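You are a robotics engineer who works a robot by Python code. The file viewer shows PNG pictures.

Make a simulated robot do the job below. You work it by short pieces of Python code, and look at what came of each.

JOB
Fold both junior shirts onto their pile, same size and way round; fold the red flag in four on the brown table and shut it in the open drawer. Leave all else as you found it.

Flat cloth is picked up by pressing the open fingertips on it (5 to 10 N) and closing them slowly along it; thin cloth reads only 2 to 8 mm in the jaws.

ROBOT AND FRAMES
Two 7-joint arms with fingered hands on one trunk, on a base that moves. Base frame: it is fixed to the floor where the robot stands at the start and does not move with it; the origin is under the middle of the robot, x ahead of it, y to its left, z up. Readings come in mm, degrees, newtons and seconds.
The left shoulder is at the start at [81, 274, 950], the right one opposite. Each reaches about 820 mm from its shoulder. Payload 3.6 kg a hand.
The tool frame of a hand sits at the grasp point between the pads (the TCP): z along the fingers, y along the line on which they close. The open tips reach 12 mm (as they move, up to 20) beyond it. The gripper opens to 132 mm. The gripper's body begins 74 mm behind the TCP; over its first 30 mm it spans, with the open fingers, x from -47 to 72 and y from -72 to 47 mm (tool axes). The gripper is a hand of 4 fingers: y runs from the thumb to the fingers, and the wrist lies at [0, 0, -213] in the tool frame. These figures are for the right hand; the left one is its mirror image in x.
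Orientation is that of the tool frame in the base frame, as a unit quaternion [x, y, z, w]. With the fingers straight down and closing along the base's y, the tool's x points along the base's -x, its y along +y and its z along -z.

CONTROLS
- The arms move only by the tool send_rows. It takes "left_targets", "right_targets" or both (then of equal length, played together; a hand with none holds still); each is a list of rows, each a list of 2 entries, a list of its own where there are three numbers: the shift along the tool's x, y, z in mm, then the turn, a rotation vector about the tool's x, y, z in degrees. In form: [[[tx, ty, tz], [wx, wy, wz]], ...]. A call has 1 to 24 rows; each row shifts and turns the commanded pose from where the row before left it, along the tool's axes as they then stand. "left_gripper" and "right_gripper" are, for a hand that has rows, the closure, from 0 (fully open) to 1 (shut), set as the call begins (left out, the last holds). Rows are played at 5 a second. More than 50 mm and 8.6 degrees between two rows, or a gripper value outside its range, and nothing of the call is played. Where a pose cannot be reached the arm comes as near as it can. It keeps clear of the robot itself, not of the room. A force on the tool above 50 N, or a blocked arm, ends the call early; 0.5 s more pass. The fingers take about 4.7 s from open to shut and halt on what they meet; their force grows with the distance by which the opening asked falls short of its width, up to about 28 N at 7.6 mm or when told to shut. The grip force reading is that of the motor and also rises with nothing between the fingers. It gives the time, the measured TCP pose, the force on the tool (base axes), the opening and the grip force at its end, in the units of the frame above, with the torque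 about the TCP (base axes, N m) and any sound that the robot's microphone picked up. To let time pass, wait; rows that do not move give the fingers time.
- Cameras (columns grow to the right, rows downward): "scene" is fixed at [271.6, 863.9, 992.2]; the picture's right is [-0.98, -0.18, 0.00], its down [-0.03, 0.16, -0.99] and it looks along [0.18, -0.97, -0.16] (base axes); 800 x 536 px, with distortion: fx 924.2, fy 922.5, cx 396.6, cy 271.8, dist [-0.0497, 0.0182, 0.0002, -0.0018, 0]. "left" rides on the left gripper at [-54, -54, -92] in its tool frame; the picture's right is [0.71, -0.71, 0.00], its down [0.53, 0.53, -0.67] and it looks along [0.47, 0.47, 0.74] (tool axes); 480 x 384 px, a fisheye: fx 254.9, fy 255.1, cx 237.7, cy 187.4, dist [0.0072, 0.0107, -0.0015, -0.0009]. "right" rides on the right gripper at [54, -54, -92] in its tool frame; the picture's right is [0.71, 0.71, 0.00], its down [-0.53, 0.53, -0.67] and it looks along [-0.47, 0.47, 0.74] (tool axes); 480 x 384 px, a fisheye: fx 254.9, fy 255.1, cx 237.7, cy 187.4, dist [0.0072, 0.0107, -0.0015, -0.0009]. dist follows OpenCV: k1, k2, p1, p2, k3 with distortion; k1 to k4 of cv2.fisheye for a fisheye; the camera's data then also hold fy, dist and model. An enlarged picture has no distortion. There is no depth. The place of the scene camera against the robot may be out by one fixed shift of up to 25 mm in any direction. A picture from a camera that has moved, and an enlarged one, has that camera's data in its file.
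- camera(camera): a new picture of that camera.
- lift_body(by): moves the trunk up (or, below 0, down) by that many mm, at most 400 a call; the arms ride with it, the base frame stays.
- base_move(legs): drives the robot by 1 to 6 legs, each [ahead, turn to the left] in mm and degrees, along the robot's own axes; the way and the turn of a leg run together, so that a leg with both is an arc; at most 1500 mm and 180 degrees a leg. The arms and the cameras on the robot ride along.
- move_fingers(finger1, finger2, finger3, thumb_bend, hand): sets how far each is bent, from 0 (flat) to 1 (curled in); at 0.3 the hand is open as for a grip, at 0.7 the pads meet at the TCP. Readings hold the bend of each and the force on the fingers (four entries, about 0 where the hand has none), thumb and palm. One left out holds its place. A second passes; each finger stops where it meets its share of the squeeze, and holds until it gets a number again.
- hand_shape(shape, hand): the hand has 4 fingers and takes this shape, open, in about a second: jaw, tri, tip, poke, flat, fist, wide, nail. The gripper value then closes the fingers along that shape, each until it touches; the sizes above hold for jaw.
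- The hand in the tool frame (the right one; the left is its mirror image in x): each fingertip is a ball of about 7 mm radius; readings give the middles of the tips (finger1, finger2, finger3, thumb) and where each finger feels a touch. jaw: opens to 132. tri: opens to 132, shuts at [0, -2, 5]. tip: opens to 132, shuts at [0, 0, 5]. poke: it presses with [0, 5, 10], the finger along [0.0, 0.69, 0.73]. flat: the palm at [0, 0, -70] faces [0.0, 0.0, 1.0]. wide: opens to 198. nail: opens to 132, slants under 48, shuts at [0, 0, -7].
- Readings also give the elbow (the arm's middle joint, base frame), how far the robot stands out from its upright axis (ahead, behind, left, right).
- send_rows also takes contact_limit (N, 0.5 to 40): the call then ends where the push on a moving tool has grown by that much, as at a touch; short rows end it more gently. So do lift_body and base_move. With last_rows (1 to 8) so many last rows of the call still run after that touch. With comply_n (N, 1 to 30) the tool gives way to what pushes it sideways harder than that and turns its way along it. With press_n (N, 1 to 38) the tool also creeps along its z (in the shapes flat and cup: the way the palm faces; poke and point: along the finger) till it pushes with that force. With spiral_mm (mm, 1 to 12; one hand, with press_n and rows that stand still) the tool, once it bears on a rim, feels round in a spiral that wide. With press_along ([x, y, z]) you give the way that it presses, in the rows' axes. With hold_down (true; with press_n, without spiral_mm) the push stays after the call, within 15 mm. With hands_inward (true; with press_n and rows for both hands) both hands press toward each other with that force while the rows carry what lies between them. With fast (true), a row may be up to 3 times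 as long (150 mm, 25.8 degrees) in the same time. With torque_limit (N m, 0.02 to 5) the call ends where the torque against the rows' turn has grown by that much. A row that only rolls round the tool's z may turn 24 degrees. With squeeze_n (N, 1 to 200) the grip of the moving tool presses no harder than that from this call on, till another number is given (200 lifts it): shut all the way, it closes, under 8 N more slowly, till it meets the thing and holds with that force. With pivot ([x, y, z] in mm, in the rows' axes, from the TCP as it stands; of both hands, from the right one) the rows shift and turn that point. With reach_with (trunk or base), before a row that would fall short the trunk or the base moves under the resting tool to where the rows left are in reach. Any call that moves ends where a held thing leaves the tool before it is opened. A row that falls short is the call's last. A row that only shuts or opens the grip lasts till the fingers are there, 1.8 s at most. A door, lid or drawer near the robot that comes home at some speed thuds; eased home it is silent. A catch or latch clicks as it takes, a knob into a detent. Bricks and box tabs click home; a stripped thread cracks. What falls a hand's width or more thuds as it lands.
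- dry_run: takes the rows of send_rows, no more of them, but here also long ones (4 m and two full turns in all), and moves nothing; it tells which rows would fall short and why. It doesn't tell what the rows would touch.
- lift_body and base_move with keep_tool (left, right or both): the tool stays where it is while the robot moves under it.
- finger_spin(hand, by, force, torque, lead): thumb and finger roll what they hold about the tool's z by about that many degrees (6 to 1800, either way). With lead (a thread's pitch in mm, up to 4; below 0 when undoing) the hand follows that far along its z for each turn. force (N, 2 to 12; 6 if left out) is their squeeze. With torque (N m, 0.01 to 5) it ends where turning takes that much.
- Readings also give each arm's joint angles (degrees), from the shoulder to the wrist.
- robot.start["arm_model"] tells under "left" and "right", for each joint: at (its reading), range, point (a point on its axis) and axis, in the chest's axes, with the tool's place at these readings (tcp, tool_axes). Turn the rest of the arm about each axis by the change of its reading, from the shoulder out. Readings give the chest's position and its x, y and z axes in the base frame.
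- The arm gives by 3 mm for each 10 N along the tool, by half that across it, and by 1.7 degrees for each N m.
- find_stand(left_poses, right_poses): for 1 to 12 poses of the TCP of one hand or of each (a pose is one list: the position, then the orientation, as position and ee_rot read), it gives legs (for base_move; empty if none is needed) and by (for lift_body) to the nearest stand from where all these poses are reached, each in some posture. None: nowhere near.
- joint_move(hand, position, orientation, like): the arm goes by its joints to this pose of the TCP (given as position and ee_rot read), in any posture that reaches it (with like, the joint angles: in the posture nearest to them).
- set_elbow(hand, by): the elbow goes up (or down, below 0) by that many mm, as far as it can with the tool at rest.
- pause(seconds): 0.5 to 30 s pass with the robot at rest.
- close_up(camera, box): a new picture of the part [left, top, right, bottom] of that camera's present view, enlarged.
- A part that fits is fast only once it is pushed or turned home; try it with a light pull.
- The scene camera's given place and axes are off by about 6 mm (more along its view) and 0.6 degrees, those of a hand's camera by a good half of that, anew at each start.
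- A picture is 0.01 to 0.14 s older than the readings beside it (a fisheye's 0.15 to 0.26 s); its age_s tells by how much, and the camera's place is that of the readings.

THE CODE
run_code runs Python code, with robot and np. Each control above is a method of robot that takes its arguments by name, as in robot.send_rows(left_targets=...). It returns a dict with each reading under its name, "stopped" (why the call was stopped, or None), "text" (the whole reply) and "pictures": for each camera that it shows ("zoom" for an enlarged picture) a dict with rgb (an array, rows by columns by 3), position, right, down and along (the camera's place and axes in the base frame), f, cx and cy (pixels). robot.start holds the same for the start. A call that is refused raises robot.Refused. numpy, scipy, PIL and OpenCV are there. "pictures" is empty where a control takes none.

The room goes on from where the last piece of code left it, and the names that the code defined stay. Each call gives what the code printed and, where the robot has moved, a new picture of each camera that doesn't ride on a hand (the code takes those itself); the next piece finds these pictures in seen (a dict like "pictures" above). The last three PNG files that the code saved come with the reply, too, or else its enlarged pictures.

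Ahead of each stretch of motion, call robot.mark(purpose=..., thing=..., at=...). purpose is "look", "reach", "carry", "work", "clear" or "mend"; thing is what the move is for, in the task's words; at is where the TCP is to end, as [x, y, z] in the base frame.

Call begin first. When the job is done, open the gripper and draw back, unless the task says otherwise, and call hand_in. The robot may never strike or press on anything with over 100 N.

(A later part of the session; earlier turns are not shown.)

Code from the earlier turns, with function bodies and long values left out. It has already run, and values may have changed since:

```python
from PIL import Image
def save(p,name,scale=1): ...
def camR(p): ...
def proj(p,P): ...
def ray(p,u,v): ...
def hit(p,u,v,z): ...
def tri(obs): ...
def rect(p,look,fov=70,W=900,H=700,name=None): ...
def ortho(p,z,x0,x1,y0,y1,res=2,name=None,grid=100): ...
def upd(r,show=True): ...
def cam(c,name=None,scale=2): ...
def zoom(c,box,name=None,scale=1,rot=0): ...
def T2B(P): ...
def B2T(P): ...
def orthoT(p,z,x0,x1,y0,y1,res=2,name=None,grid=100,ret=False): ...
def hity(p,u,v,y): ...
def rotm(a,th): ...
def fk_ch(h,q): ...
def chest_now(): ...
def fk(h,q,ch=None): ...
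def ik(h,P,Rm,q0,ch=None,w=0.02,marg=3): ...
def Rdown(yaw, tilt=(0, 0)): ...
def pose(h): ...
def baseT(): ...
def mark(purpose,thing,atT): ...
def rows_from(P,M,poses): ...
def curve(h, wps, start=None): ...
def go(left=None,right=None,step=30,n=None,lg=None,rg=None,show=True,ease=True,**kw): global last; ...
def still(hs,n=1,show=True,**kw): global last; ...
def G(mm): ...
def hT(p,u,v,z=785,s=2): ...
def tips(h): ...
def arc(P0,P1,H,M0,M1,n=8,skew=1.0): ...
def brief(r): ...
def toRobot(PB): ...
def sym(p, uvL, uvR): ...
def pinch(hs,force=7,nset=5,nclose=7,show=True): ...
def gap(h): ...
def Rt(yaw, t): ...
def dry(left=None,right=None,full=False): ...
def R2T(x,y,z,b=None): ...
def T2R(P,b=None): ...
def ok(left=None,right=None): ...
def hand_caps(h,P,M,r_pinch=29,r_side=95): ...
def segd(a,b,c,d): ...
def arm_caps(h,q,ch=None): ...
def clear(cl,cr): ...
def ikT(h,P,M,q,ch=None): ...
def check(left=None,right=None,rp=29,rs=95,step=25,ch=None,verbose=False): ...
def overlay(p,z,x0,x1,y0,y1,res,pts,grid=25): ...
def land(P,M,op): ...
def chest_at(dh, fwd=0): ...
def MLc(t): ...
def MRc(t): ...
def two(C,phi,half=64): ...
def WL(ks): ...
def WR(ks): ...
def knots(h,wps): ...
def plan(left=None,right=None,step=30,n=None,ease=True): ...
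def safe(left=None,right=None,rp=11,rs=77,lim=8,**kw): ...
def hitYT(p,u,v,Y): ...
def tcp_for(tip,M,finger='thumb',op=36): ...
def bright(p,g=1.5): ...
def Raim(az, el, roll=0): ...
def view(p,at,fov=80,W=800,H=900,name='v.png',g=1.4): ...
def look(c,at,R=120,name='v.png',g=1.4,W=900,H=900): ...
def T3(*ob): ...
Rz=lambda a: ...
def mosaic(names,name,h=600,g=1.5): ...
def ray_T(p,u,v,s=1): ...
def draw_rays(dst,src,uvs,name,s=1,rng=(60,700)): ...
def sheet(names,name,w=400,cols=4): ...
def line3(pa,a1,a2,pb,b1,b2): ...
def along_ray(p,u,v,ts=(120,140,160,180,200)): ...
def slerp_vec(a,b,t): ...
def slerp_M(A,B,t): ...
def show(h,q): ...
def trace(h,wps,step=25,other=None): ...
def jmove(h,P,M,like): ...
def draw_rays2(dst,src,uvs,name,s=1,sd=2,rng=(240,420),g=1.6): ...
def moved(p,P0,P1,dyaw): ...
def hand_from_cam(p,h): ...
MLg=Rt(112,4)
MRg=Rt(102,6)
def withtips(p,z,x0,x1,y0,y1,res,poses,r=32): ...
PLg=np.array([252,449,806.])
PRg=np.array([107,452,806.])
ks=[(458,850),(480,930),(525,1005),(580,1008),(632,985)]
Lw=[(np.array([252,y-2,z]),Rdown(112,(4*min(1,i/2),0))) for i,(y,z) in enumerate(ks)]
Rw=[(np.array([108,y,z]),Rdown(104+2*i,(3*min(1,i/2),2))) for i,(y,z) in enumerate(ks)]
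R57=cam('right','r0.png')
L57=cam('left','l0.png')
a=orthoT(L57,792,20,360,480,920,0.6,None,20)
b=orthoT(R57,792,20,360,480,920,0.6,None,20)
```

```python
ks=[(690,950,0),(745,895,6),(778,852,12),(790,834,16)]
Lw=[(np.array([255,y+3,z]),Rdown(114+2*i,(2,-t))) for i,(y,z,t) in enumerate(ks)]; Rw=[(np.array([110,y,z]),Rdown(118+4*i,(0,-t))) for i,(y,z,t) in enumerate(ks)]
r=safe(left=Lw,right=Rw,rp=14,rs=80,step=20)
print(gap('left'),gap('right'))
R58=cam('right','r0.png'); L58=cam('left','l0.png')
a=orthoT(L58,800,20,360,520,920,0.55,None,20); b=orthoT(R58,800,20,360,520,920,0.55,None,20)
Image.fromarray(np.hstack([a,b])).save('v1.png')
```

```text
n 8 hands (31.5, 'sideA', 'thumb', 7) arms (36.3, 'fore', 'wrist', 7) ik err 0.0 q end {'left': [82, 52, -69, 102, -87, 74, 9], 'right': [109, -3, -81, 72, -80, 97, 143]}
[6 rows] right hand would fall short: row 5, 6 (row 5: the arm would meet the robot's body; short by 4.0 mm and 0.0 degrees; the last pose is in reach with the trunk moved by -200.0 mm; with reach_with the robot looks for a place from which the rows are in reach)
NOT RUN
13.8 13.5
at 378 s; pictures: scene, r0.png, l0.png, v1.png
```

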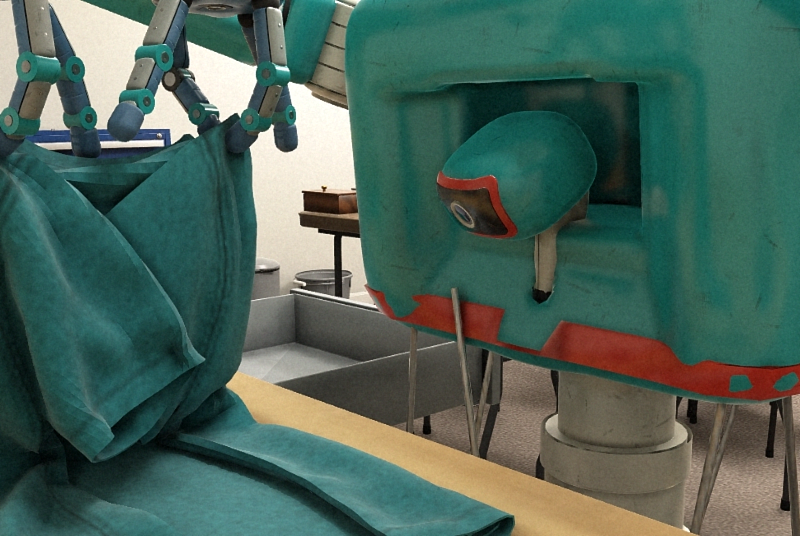

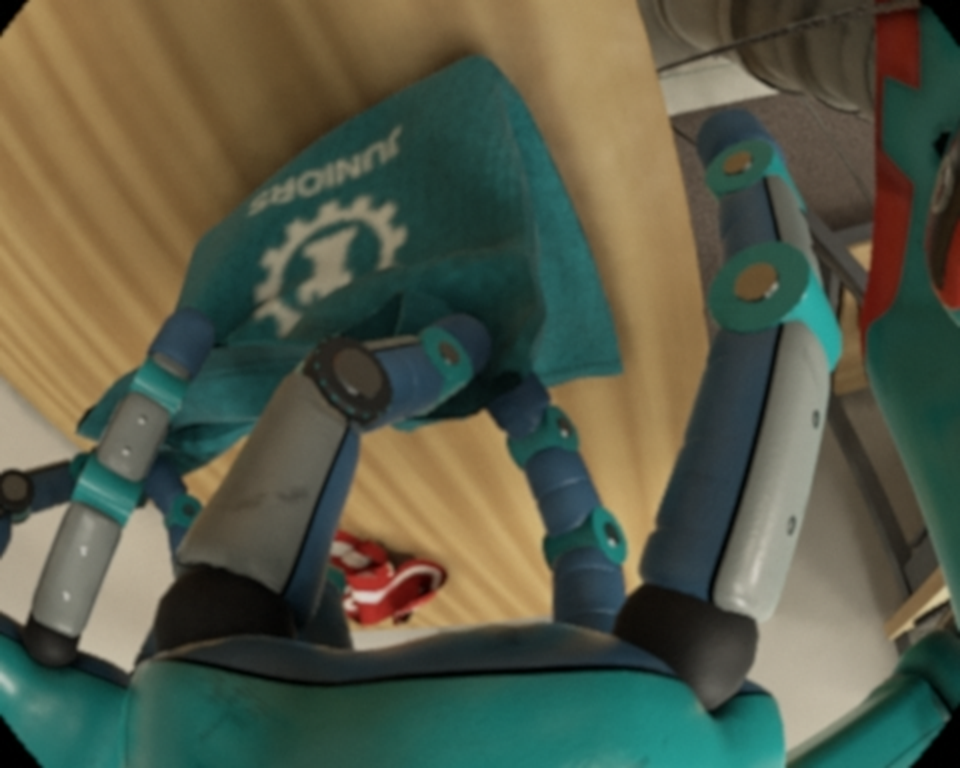

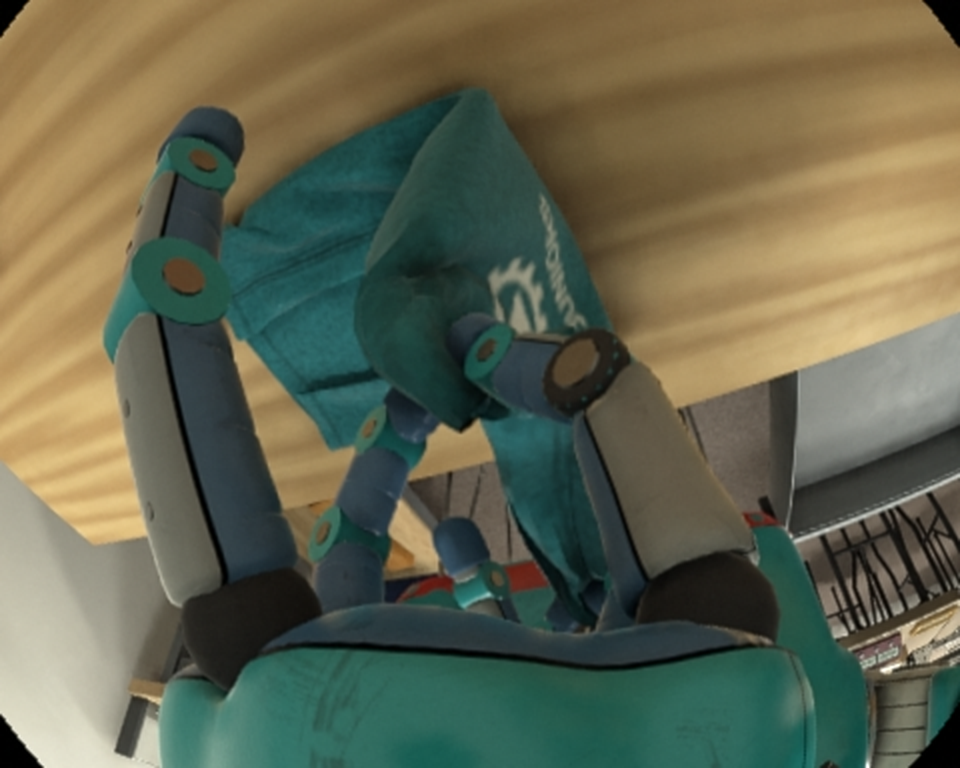

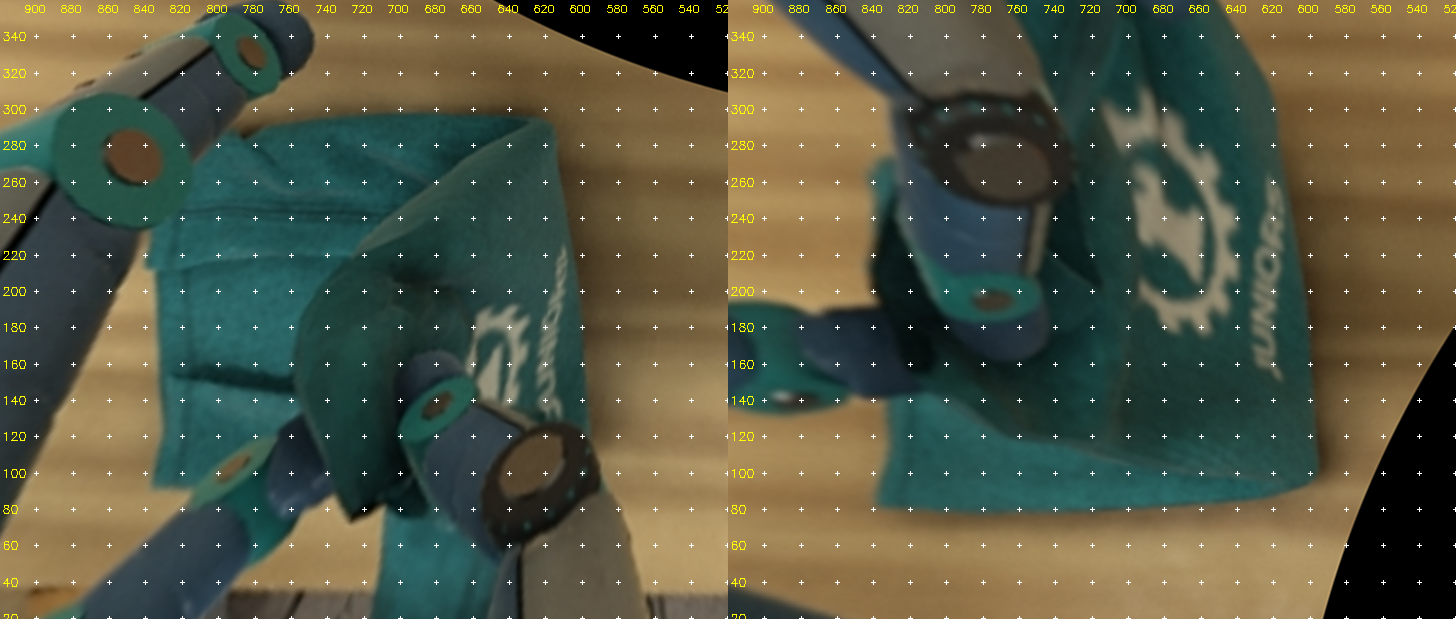

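```python
r=safe(left=[(np.array([255,713,932.]),Rdown(118,(2,0)))],right=[(np.array([110,710,932.]),Rdown(126,(0,0)))],rp=14,rs=80,step=22,show=False)
r=upd(robot.base_move(legs=[[0,14]],keep_tool='both'))
ks=[(752,885,6),(780,850,12),(790,834,16)]
Lw=[(np.array([256,y+4,z]),Rdown(120+2*i,(2,-t))) for i,(y,z,t) in enumerate(ks)]; Rw=[(np.array([111,y,z]),Rdown(129+2*i,(0,-t))) for i,(y,z,t) in enumerate(ks)]
r=safe(left=Lw,right=Rw,rp=14,rs=80,step=18)
print(gap('left'),gap('right'))
R58=cam('right','r0.png'); L58=cam('left','l0.png')
a=orthoT(L58,800,20,360,520,920,0.55,None,20); b=orthoT(R58,800,20,360,520,920,0.55,None,20)
Image.fromarray(np.hstack([a,b])).save('v1.png')
```

```text
n 4 hands (32.9, 'palm', 'palm', 0) arms (42.0, 'fore', 'wrist', 0) ik err 0.0 q end {'left': [103, 32, -71, 84, -81, 94, 13], 'right': [107, 25, -69, 102, -76, 92, 153]}
[3 rows] every row is in reach
t=382.3 stop=None baseT=[-227.4  678.1   11.9] chestz=1030.7
 left: T=[252.2 712.5 932.2] z_ax=[ 0.03 -0.01 -1.  ] y_ax=[-0.47  0.88 -0.02] F=[-0.2  0.6 -0.1] open=10.1 ff=27.9 q=[108, 15, -71, 65, -82, 94, -1]
 right: T=[107.4 709.2 931.7] z_ax=[-0. -0. -1.] y_ax=[-0.59  0.81 -0.  ] F=[-0.4 -0.1 -0.4] open=2.9 ff=27.9 q=[104, 37, -68, 114, -74, 92, 166]
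  >> stops so far: 1, the hardest at 52 N
n 5 hands (32.2, 'sideA', 'thumb', 3) arms (19.8, 'fore', 'wrist', 4) ik err 0.0 q end {'left': [88, 32, -70, 83, -85, 77, -1], 'right': [104, 10, -81, 84, -79, 97, 153]}
[3 rows] every row is in reach
t=384.8 stop=None baseT=[-227.4  678.1   11.9] chestz=1030.7
 left: T=[255.7 794.  834.5] z_ax=[ 0.04 -0.27 -0.96] y_ax=[-0.55  0.79 -0.25] F=[-0.3  0.6 -0.6] open=9.9 ff=27.5 q=[88, 33, -70, 84, -85, 77, 0]
 right: T=[111.1 790.2 833.9] z_ax=[-0.   -0.27 -0.96] y_ax=[-0.68  0.7  -0.2 ] F=[-0.3 -0.5 -0.1] open=2.9 ff=27.6 q=[104, 10, -81, 85, -78, 96, 153]
  >> stops so far: 1, the hardest at 52 N
13.8 12.0
at 385 s; pictures: scene, r0.png, l0.png, v1.png
```

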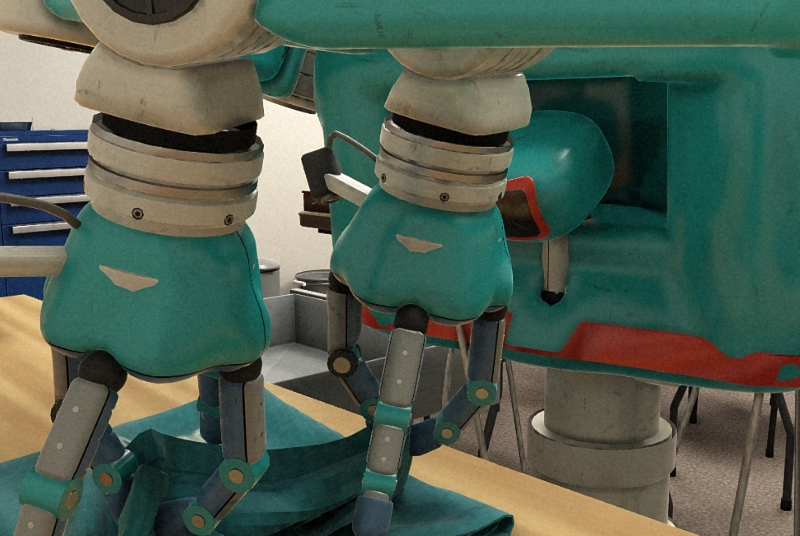

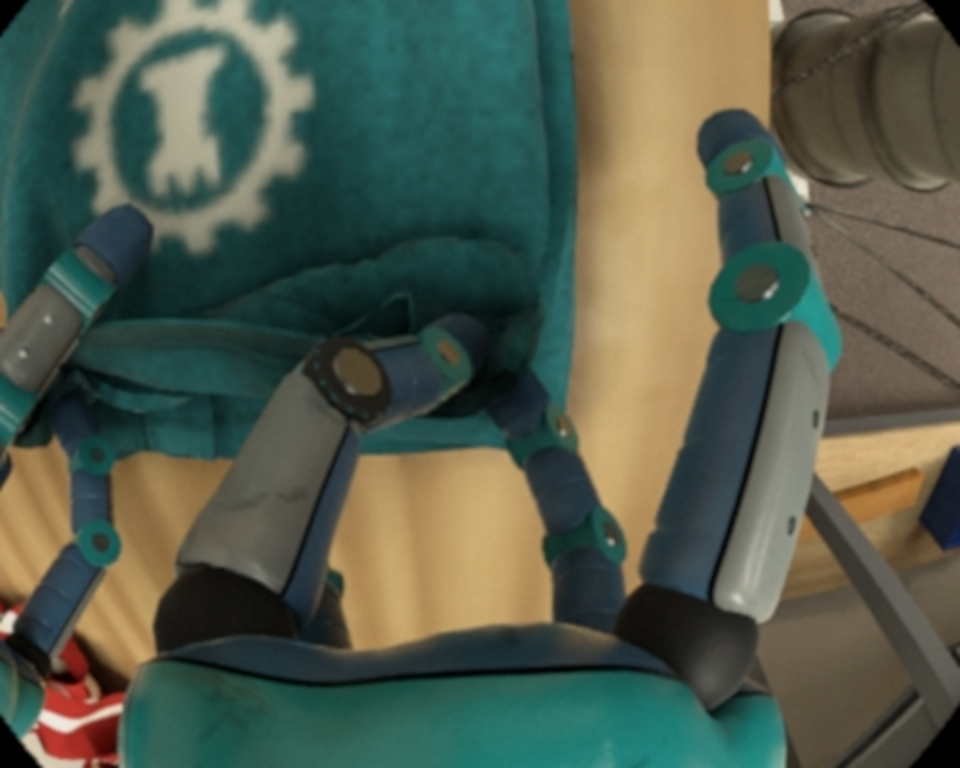

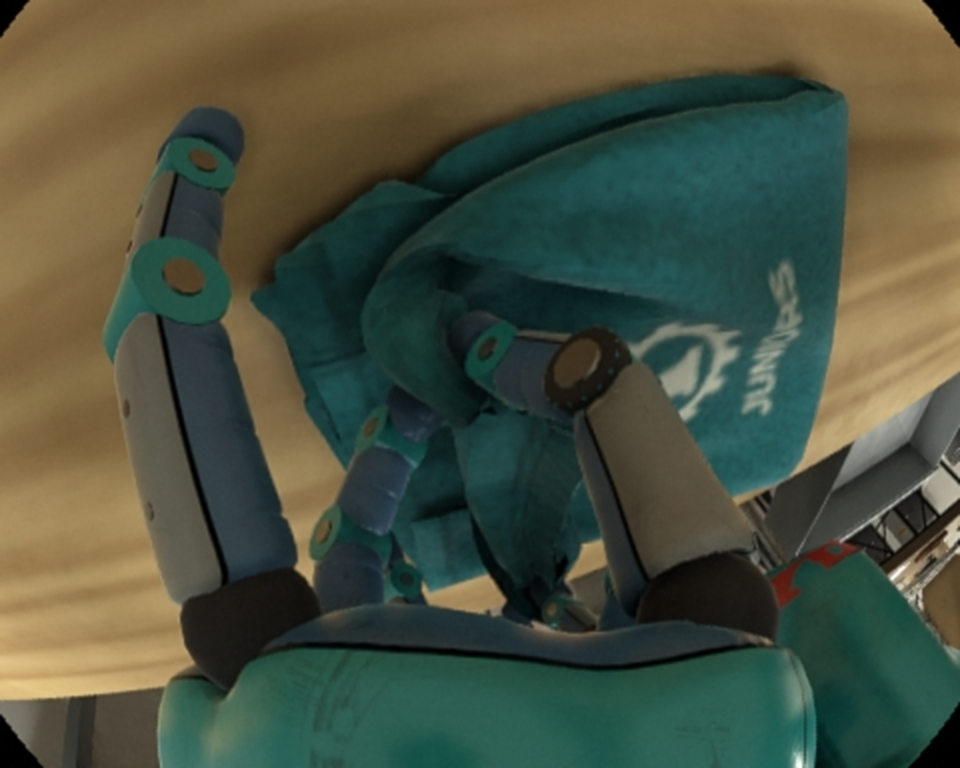

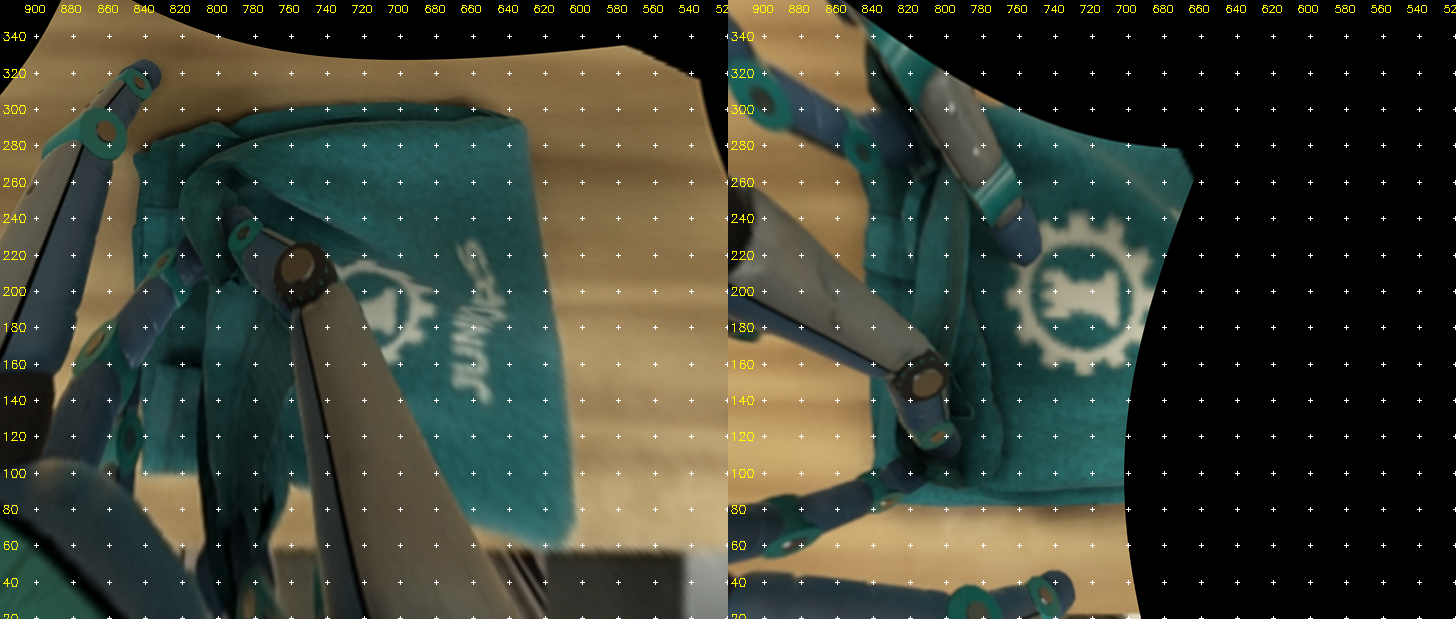

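```python
r=go(left=[(np.array([254,786,823.]),Rdown(124,(2,-16)))],right=[(np.array([111,790,822.]),Rdown(131,(0,-16)))],n=2,show=False)
mark('clear','teal junior shirt, collar end',[110,835,900])
r=still(['left','right'],2,show=False,left_gripper=G(28),right_gripper=G(28)); print(r['stopped'],gap('left'),gap('right'))
Lw=[(np.array([254,812,826.]),Rdown(124,(2,-10))),(np.array([254,838,834.]),Rdown(124,(2,-4))),(np.array([256,848,905.]),Rdown(126,(2,0)))]
Rw=[(np.array([110,814,825.]),Rdown(131,(0,-10))),(np.array([110,838,833.]),Rdown(131,(0,-4))),(np.array([110,842,905.]),Rdown(133,(0,0)))]
r=safe(left=Lw,right=Rw,rp=21,rs=96,lim=5,step=16)
R59=cam('right','r0.png'); L59=cam('left','l0.png')
a=orthoT(L59,805,20,360,520,920,0.55,None,20); b=orthoT(R59,805,20,360,520,920,0.55,None,20)
Image.fromarray(np.hstack([a,b])).save('v1.png')
```

```text
None 23.2 40.1
n 5 hands (21.5, 'sideA', 'thumb', 2) arms (15.8, 'fore', 'wrist', 0) ik err 0.0 q end {'left': [99, 35, -73, 82, -83, 92, 2], 'right': [108, 13, -72, 85, -79, 90, 153]}
[4 rows] every row is in reach
t=390.4 stop=None baseT=[-227.4  678.1   11.9] chestz=1030.6
 left: T=[256.5 848.3 905.1] z_ax=[ 0.03 -0.01 -1.  ] y_ax=[-0.58  0.81 -0.03] F=[-0.1  0.4 -0.1] open=28.7 ff=0.0 q=[99, 35, -72, 82, -83, 92, 2]
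 right: T=[109.6 843.  905.6] z_ax=[ 0. -0. -1.] y_ax=[-0.68  0.73 -0.  ] F=[-0.5 -0.1 -0.3] open=27.8 ff=0.0 q=[108, 13, -72, 85, -79, 90, 154]
  >> stops so far: 1, the hardest at 52 N
at 390 s; pictures: scene, r0.png, l0.png, v1.png
```

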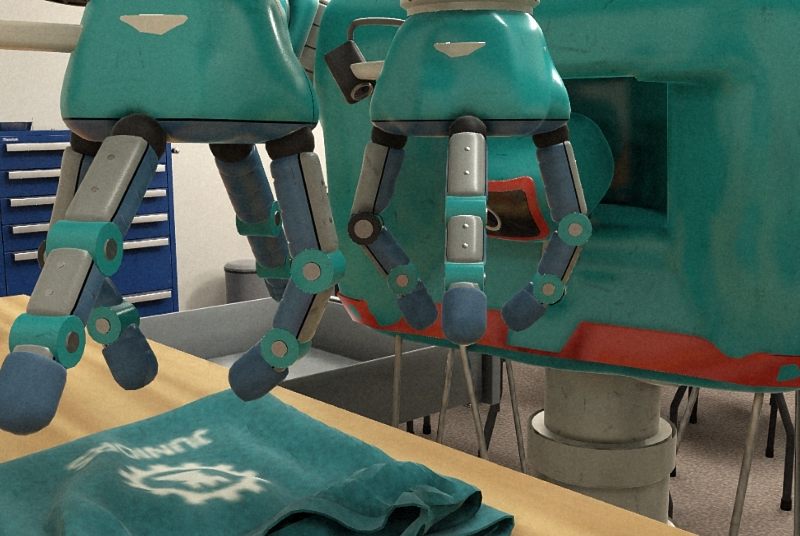

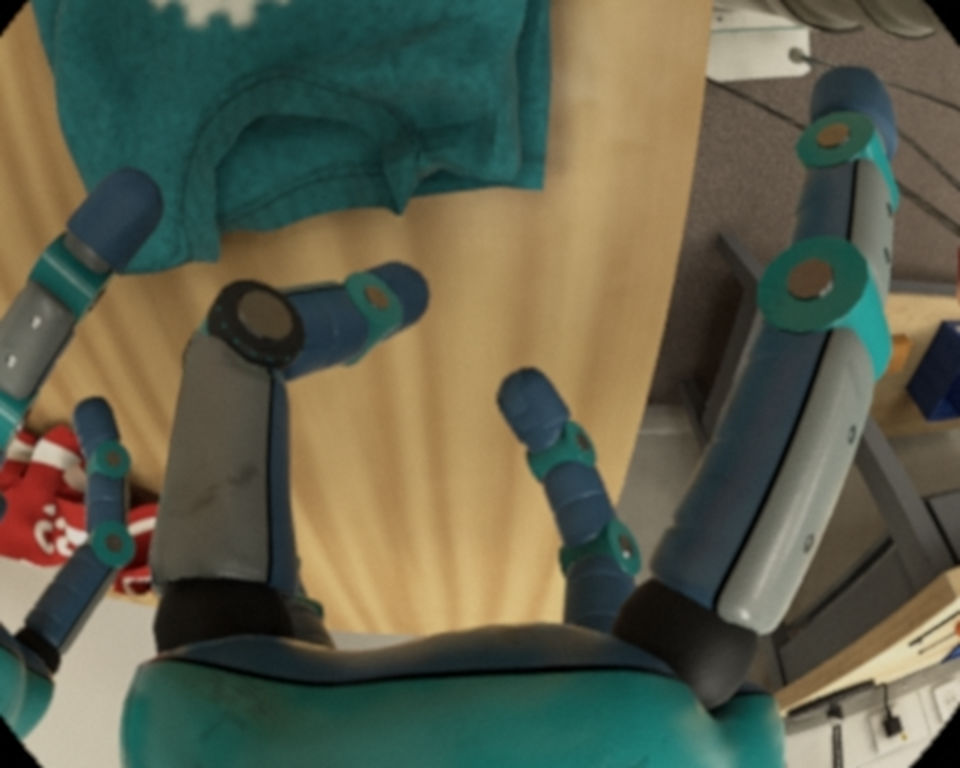

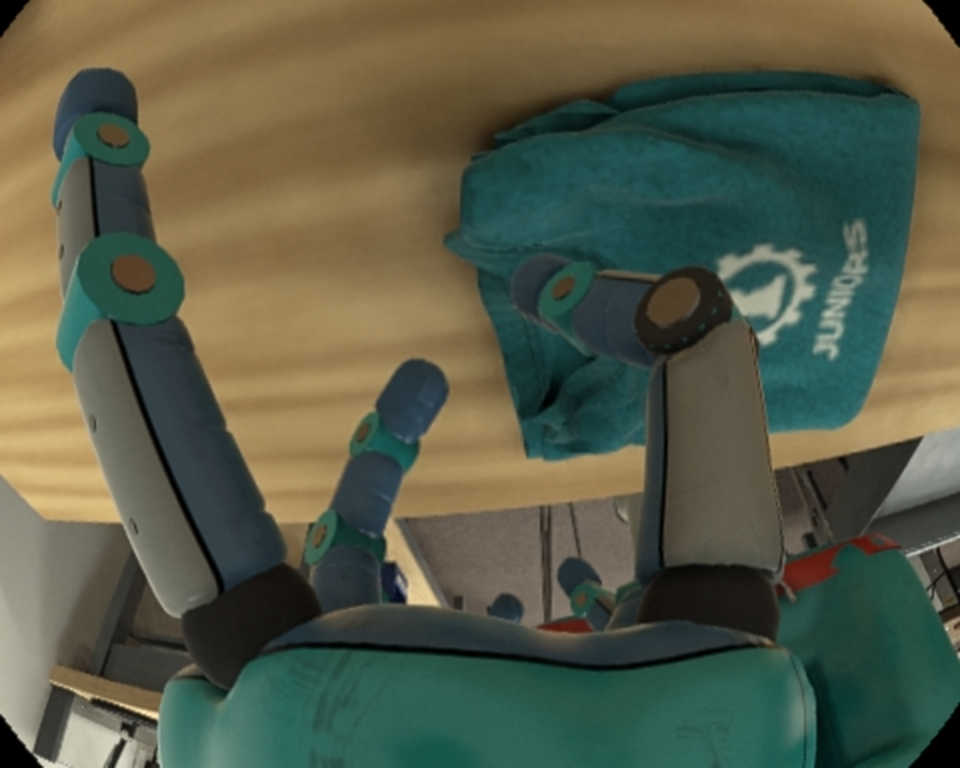

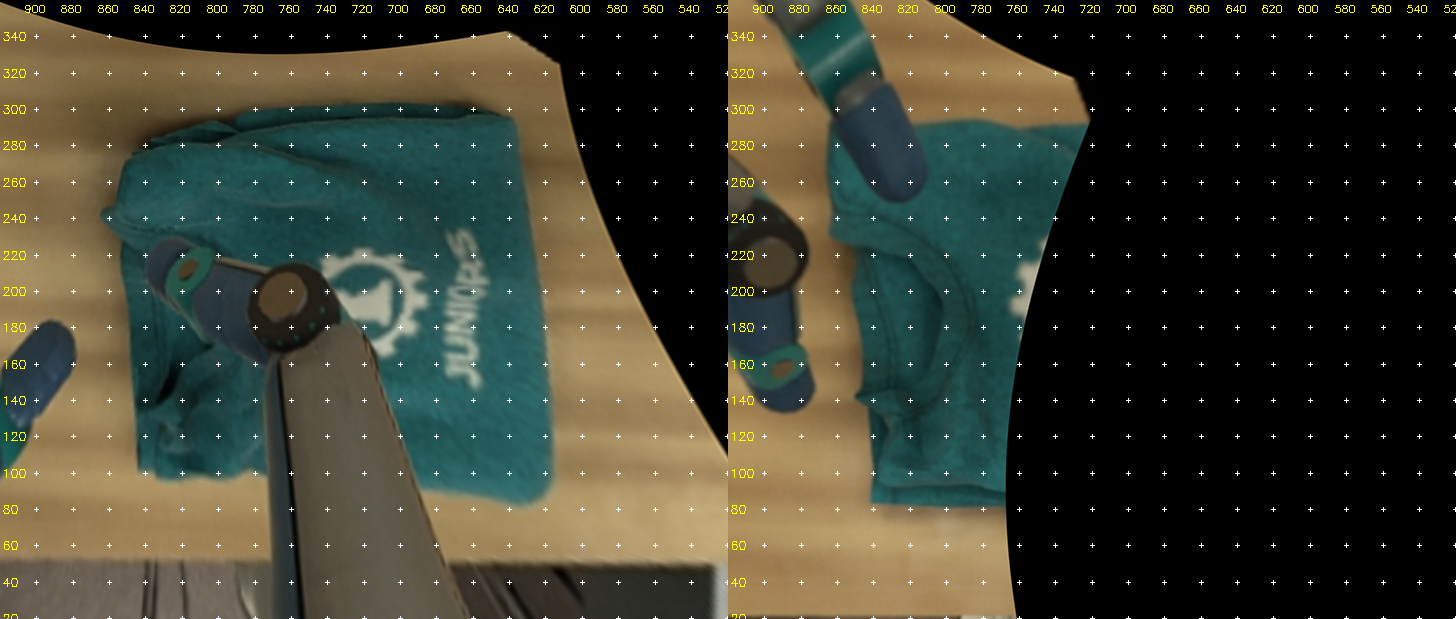

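```python
PLg=np.array([105,812,803.]); MLg=Rt(158,-12); PRg=np.array([266,821,803.]); MRg=Rt(207,12)
print(MLg[:,2].round(2),MRg[:,2].round(2))
Lw=[(np.array([245,925,910.]),Rdown(135)),(np.array([150,950,905.]),Rdown(148)),(np.array([95,880,890.]),Rt(156,-8)),(PLg+[-4,2,62],MLg)]
Rw=[(np.array([125,750,910.]),Rdown(150)),(np.array([215,705,905.]),Rdown(178)),(np.array([280,760,890.]),Rt(200,8)),(PRg+[4,2,62],MRg)]
check(left=Lw+[(PLg,MLg)],right=Rw+[(PRg,MRg)],rp=38,rs=96,verbose=True); dry(left=Lw+[(PLg,MLg)],right=Rw+[(PRg,MRg)])
```

```text
[ 0.19 -0.08 -0.98] [-0.19 -0.09 -0.98]
n 20 hands (-6.2, 'sideA', 'sideB', 3) arms (45.8, 'fore', 'wrist', 0) ik err 0.1 q end {'left': [89, 41, -80, 127, -105, 79, 72], 'right': [97, -1, -75, 30, -83, 96, 34]}
[21, 18, -3, -6, 9, 24, 46, 75, 98, 105, 102, 98, 96, 91, 80, 56, 52, 49, 47, 45] [0.0, 0.0, 0.0, 0.0, 0.0, 0.0, 0.0, 0.0, 0.0, 0.0, 0.0, 0.0, 0.0, 0.0, 0.0, 0.1, 0.0, 0.0, 0.0, 0.0]
[14 rows] every row is in reach
at 390 s; pictures: scene
```

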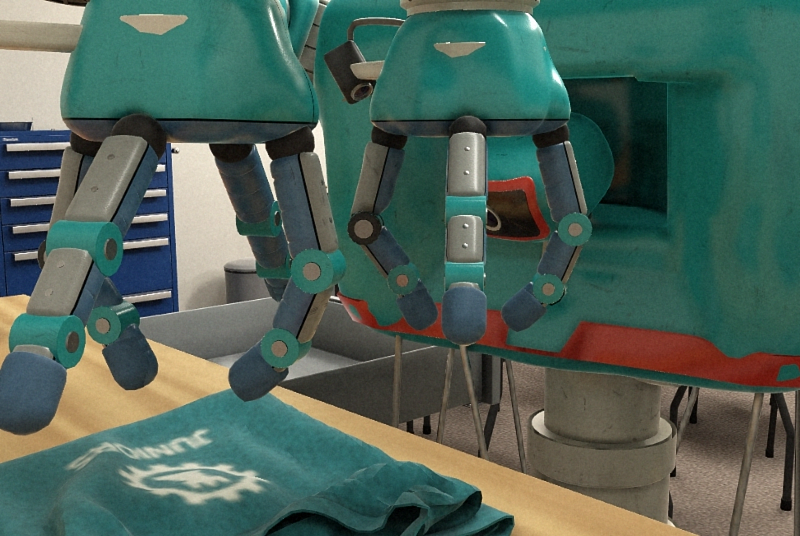

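```python
Lw=[(np.array([300,875,915.]),Rdown(128)),(np.array([265,945,912.]),Rdown(135)),(np.array([160,955,905.]),Rdown(148)),(np.array([95,880,890.]),Rt(156,-8)),(PLg+[-4,2,62],MLg)]
Rw=[(np.array([100,810,905.]),Rdown(136)),(np.array([125,740,905.]),Rdown(152)),(np.array([215,705,905.]),Rdown(178)),(np.array([280,760,890.]),Rt(200,8)),(PRg+[4,2,62],MRg)]
mark('reach','folded teal junior shirt',PRg)
r=safe(left=Lw,right=Rw,rp=38,rs=96,step=26,lg=G(62),rg=G(62))
R60=cam('right','r0.png'); L60=cam('left','l0.png')
a=withtips(L60,795,30,340,700,900,0.4,[(PLg,MLg),(PRg,MRg)],38); b=withtips(R60,795,30,340,700,900,0.4,[(PLg,MLg),(PRg,MRg)],38)
Image.fromarray(np.hstack([a,b])).save('v1.png')
```

```text
n 15 hands (31.5, 'sideA', 'sideB', 3) arms (51.1, 'fore', 'wrist', 0) ik err 0.1 q end {'left': [95, 44, -74, 128, -95, 82, 71], 'right': [104, 0, -73, 26, -81, 102, 32]}
[13 rows] every row is in reach
t=394.5 stop=None baseT=[-227.4  678.1   11.9] chestz=1032.3
 left: T=[101.4 812.8 864.9] z_ax=[ 0.19 -0.07 -0.98] y_ax=[-0.91  0.37 -0.2 ] F=[-0.4  1.3 -0.2] open=62.1 ff=0.1 q=[95, 43, -73, 128, -95, 83, 72]
 right: T=[269.5 820.9 864.2] z_ax=[-0.19 -0.09 -0.98] y_ax=[-0.87 -0.44  0.21] F=[-0.4 -0.2 -0.3] open=61.5 ff=0.0 q=[103, 1, -73, 28, -81, 101, 34]
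  >> stops so far: 1, the hardest at 52 N
at 394 s; pictures: scene, r0.png, l0.png, v1.png
```

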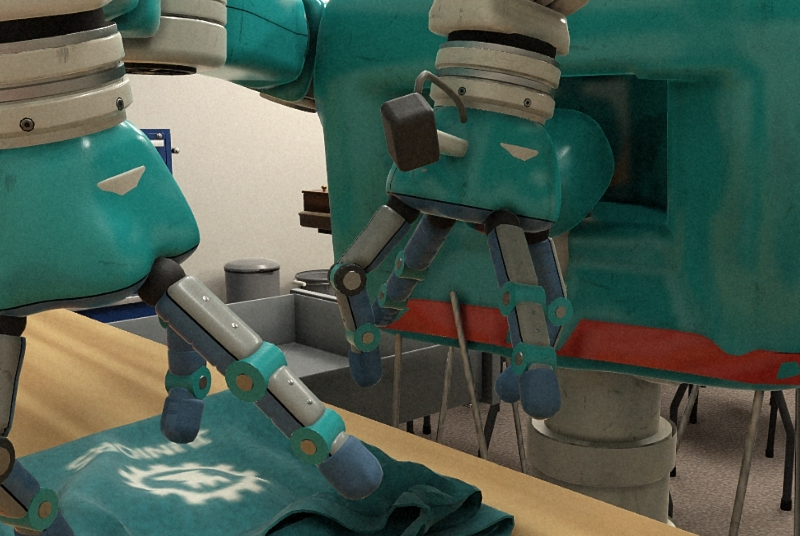

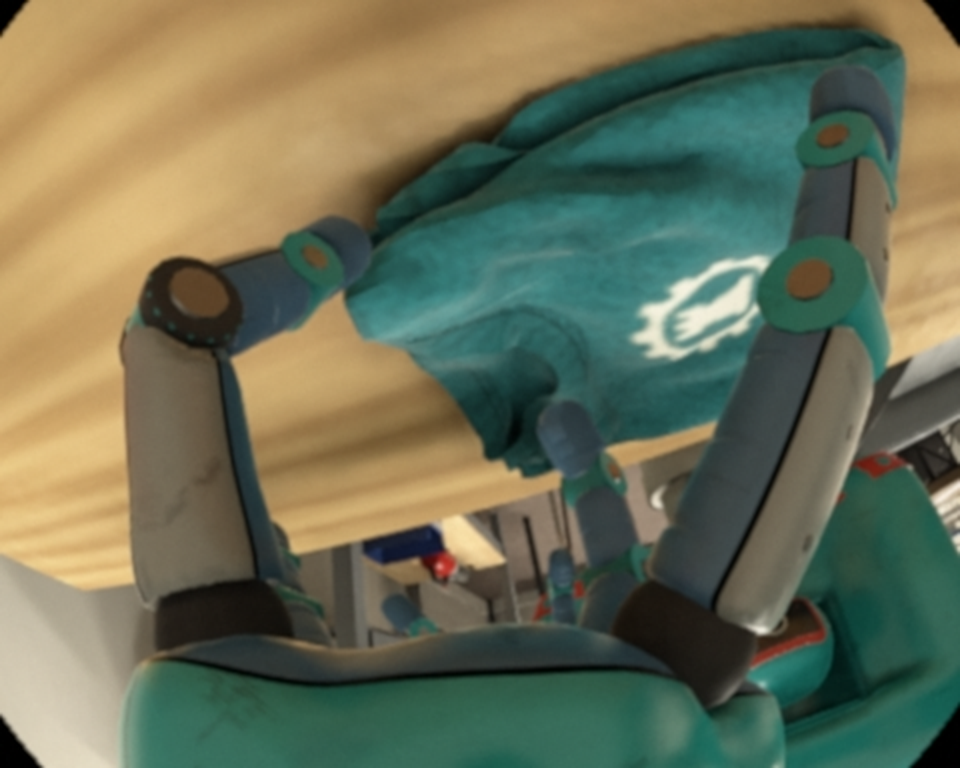

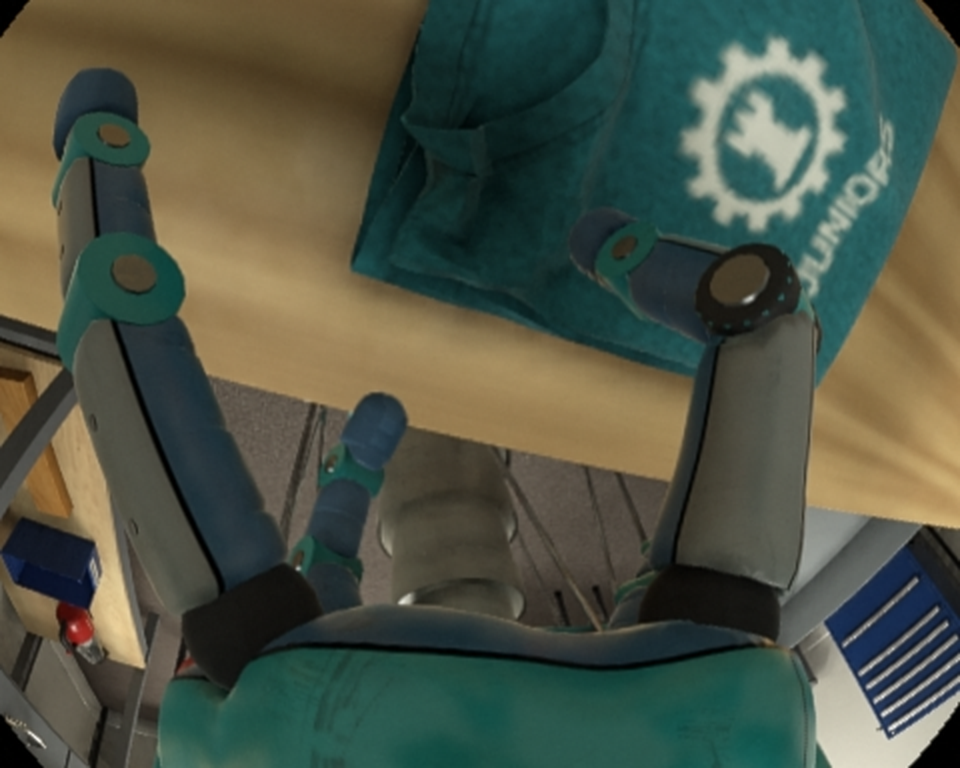

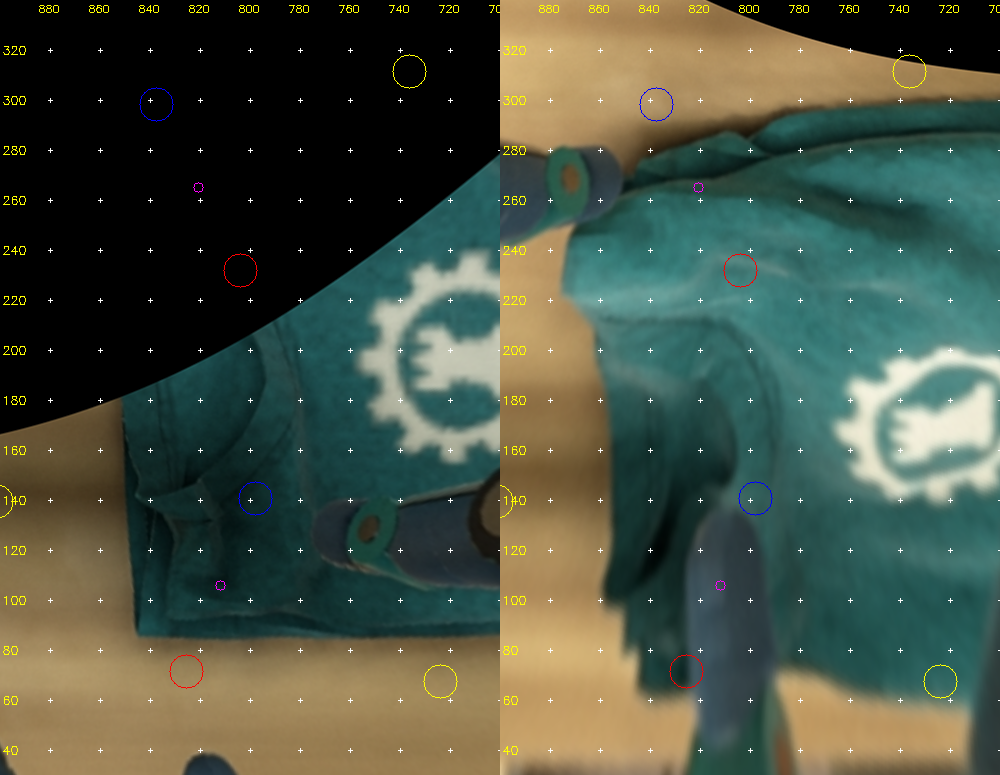

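```python
PLg=np.array([105,811,809.]); PRg=np.array([264,820,809.])
r=go(left=[(PLg,MLg)],right=[(PRg,MRg)],step=16,show=False)
r=still(['left','right'],5,press_n=6)
PL0,ML0=pose('left'); PR0,MR0=pose('right')
dl=-MLg[:,1]*[1,1,0]; dl/=np.linalg.norm(dl); dr=MRg[:,1]*[1,1,0]; dr/=np.linalg.norm(dr)
r=go(left=[(PL0+14*dl+[0,0,-4.5],ML0)],right=[(PR0+14*dr+[0,0,-4.5],MR0)],n=9,ease=False,lg=1,rg=1)
r=still(['left','right'],2,show=False,left_gripper=1,right_gripper=1)
print(gap('left'),gap('right'))
R61=cam('right','r0.png'); L61=cam('left','l0.png')
```

```text
t=397.3 stop=None baseT=[-227.4  678.1   11.9] chestz=1031.5
 left: T=[106.  810.4 800.5] z_ax=[ 0.19 -0.08 -0.98] y_ax=[-0.91  0.36 -0.2 ] F=[-2.1  2.2  5.4] open=63.2 ff=0.0 q=[89, 41, -80, 126, -105, 79, 72]
 right: T=[263.4 820.  802.5] z_ax=[-0.17 -0.09 -0.98] y_ax=[-0.88 -0.44  0.19] F=[ 0.6 -0.8  5.3] open=62.9 ff=0.0 q=[97, 2, -76, 36, -83, 95, 37]
  >> stops so far: 1, the hardest at 52 N
t=399.8 stop=None baseT=[-227.4  678.1   11.9] chestz=1031.5
 left: T=[120.5 804.7 796.9] z_ax=[ 0.2  -0.08 -0.98] y_ax=[-0.91  0.36 -0.22] F=[0.8 0.7 6.3] open=13.3 ff=0.0 q=[89, 39, -80, 123, -106, 78, 70]
 right: T=[250.4 813.3 798.6] z_ax=[-0.18 -0.09 -0.98] y_ax=[-0.87 -0.44  0.2 ] F=[0.5 0.8 5.9] open=17.7 ff=0.0 q=[95, 6, -76, 45, -83, 94, 42]
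  >> stops so far: 1, the hardest at 52 N
19.7 16.6
at 401 s; pictures: scene, r0.png, l0.png
```

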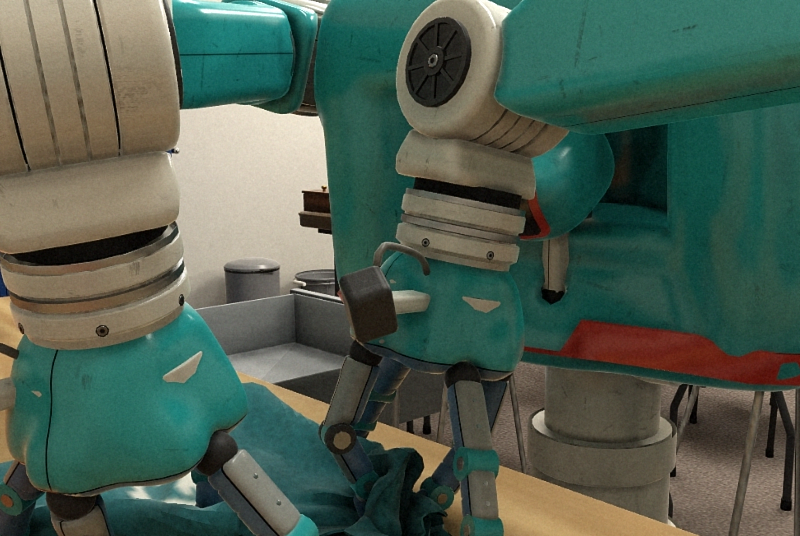

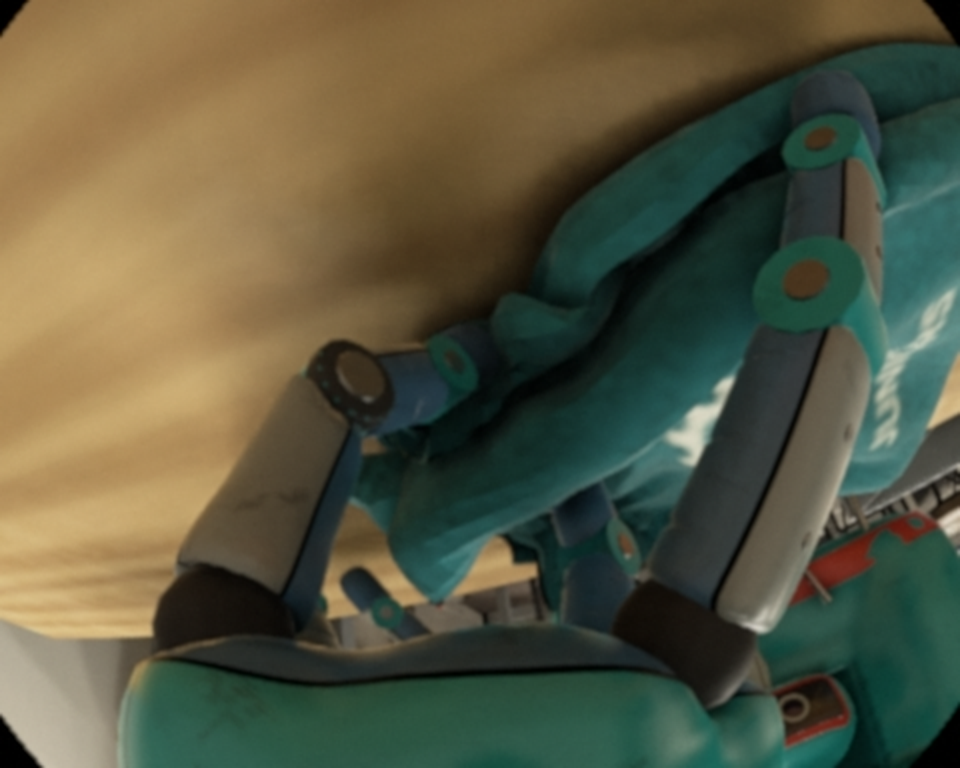

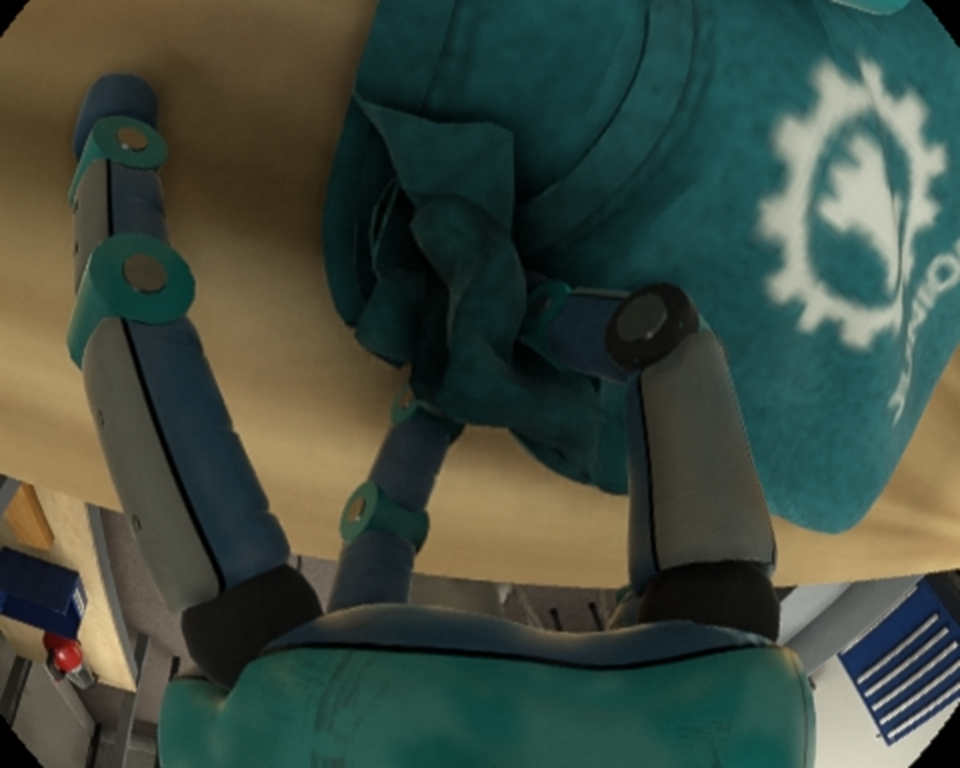

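```python
PL0,ML0=pose('left'); PR0,MR0=pose('right'); half=np.linalg.norm(PL0-PR0)/2; C0=(PL0+PR0)/2; print(half,C0)
def pair(C,phi,yl,tl,yr,MRx=None,tr=12,h=None):
    a,b=two(C,phi,h or half); return (a,Rt(phi+yl,-tl)),(b,MRx if MRx is not None else Rt(phi+yr,tr))
ks=[pair([186,798,850],184,-26,12,23),pair([190,765,930],180,-26,14,23),pair([198,730,1000],166,-22,20,25),pair([208,705,1025],150,-16,28,28,tr=8)]
Lw=[k[0] for k in ks]; Rw=[k[1] for k in ks]
mark('carry','folded teal junior shirt',[298,79,885])
r=safe(left=Lw,right=Rw,rp=14,rs=85,step=22)
print(gap('left'),gap('right'))
R62=cam('right','r0.png'); L62=cam('left','l0.png')
```

```text
65.33408375419367 [183.54 809.12 798.2 ]
n 10 hands (15.7, 'cam', 'palm', 1) arms (66.8, 'cam', 'fore', 2) ik err 0.0 q end {'left': [105, 41, -57, 113, -86, 81, 41], 'right': [106, 40, -65, 75, -69, 108, 77]}
[8 rows] every row is in reach
t=405.0 stop=None baseT=[-227.4  678.1   11.9] chestz=1031.1
 left: T=[ 153.1  736.9 1021.4] z_ax=[ 0.32 -0.34 -0.88] y_ax=[-0.61  0.64 -0.47] F=[-0.5  2.3 -1.6] open=3.5 ff=28.0 q=[105, 41, -58, 114, -86, 80, 41]
 right: T=[ 265.7  672.4 1021.6] z_ax=[-0.14  0.   -0.99] y_ax=[-0.99  0.03  0.14] F=[-0.7 -0.1 -0.8] open=11.0 ff=28.3 q=[111, 42, -73, 76, -64, 103, 75]
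  >> stops so far: 1, the hardest at 52 N
16.0 16.0
at 405 s; pictures: scene, r0.png, l0.png
```

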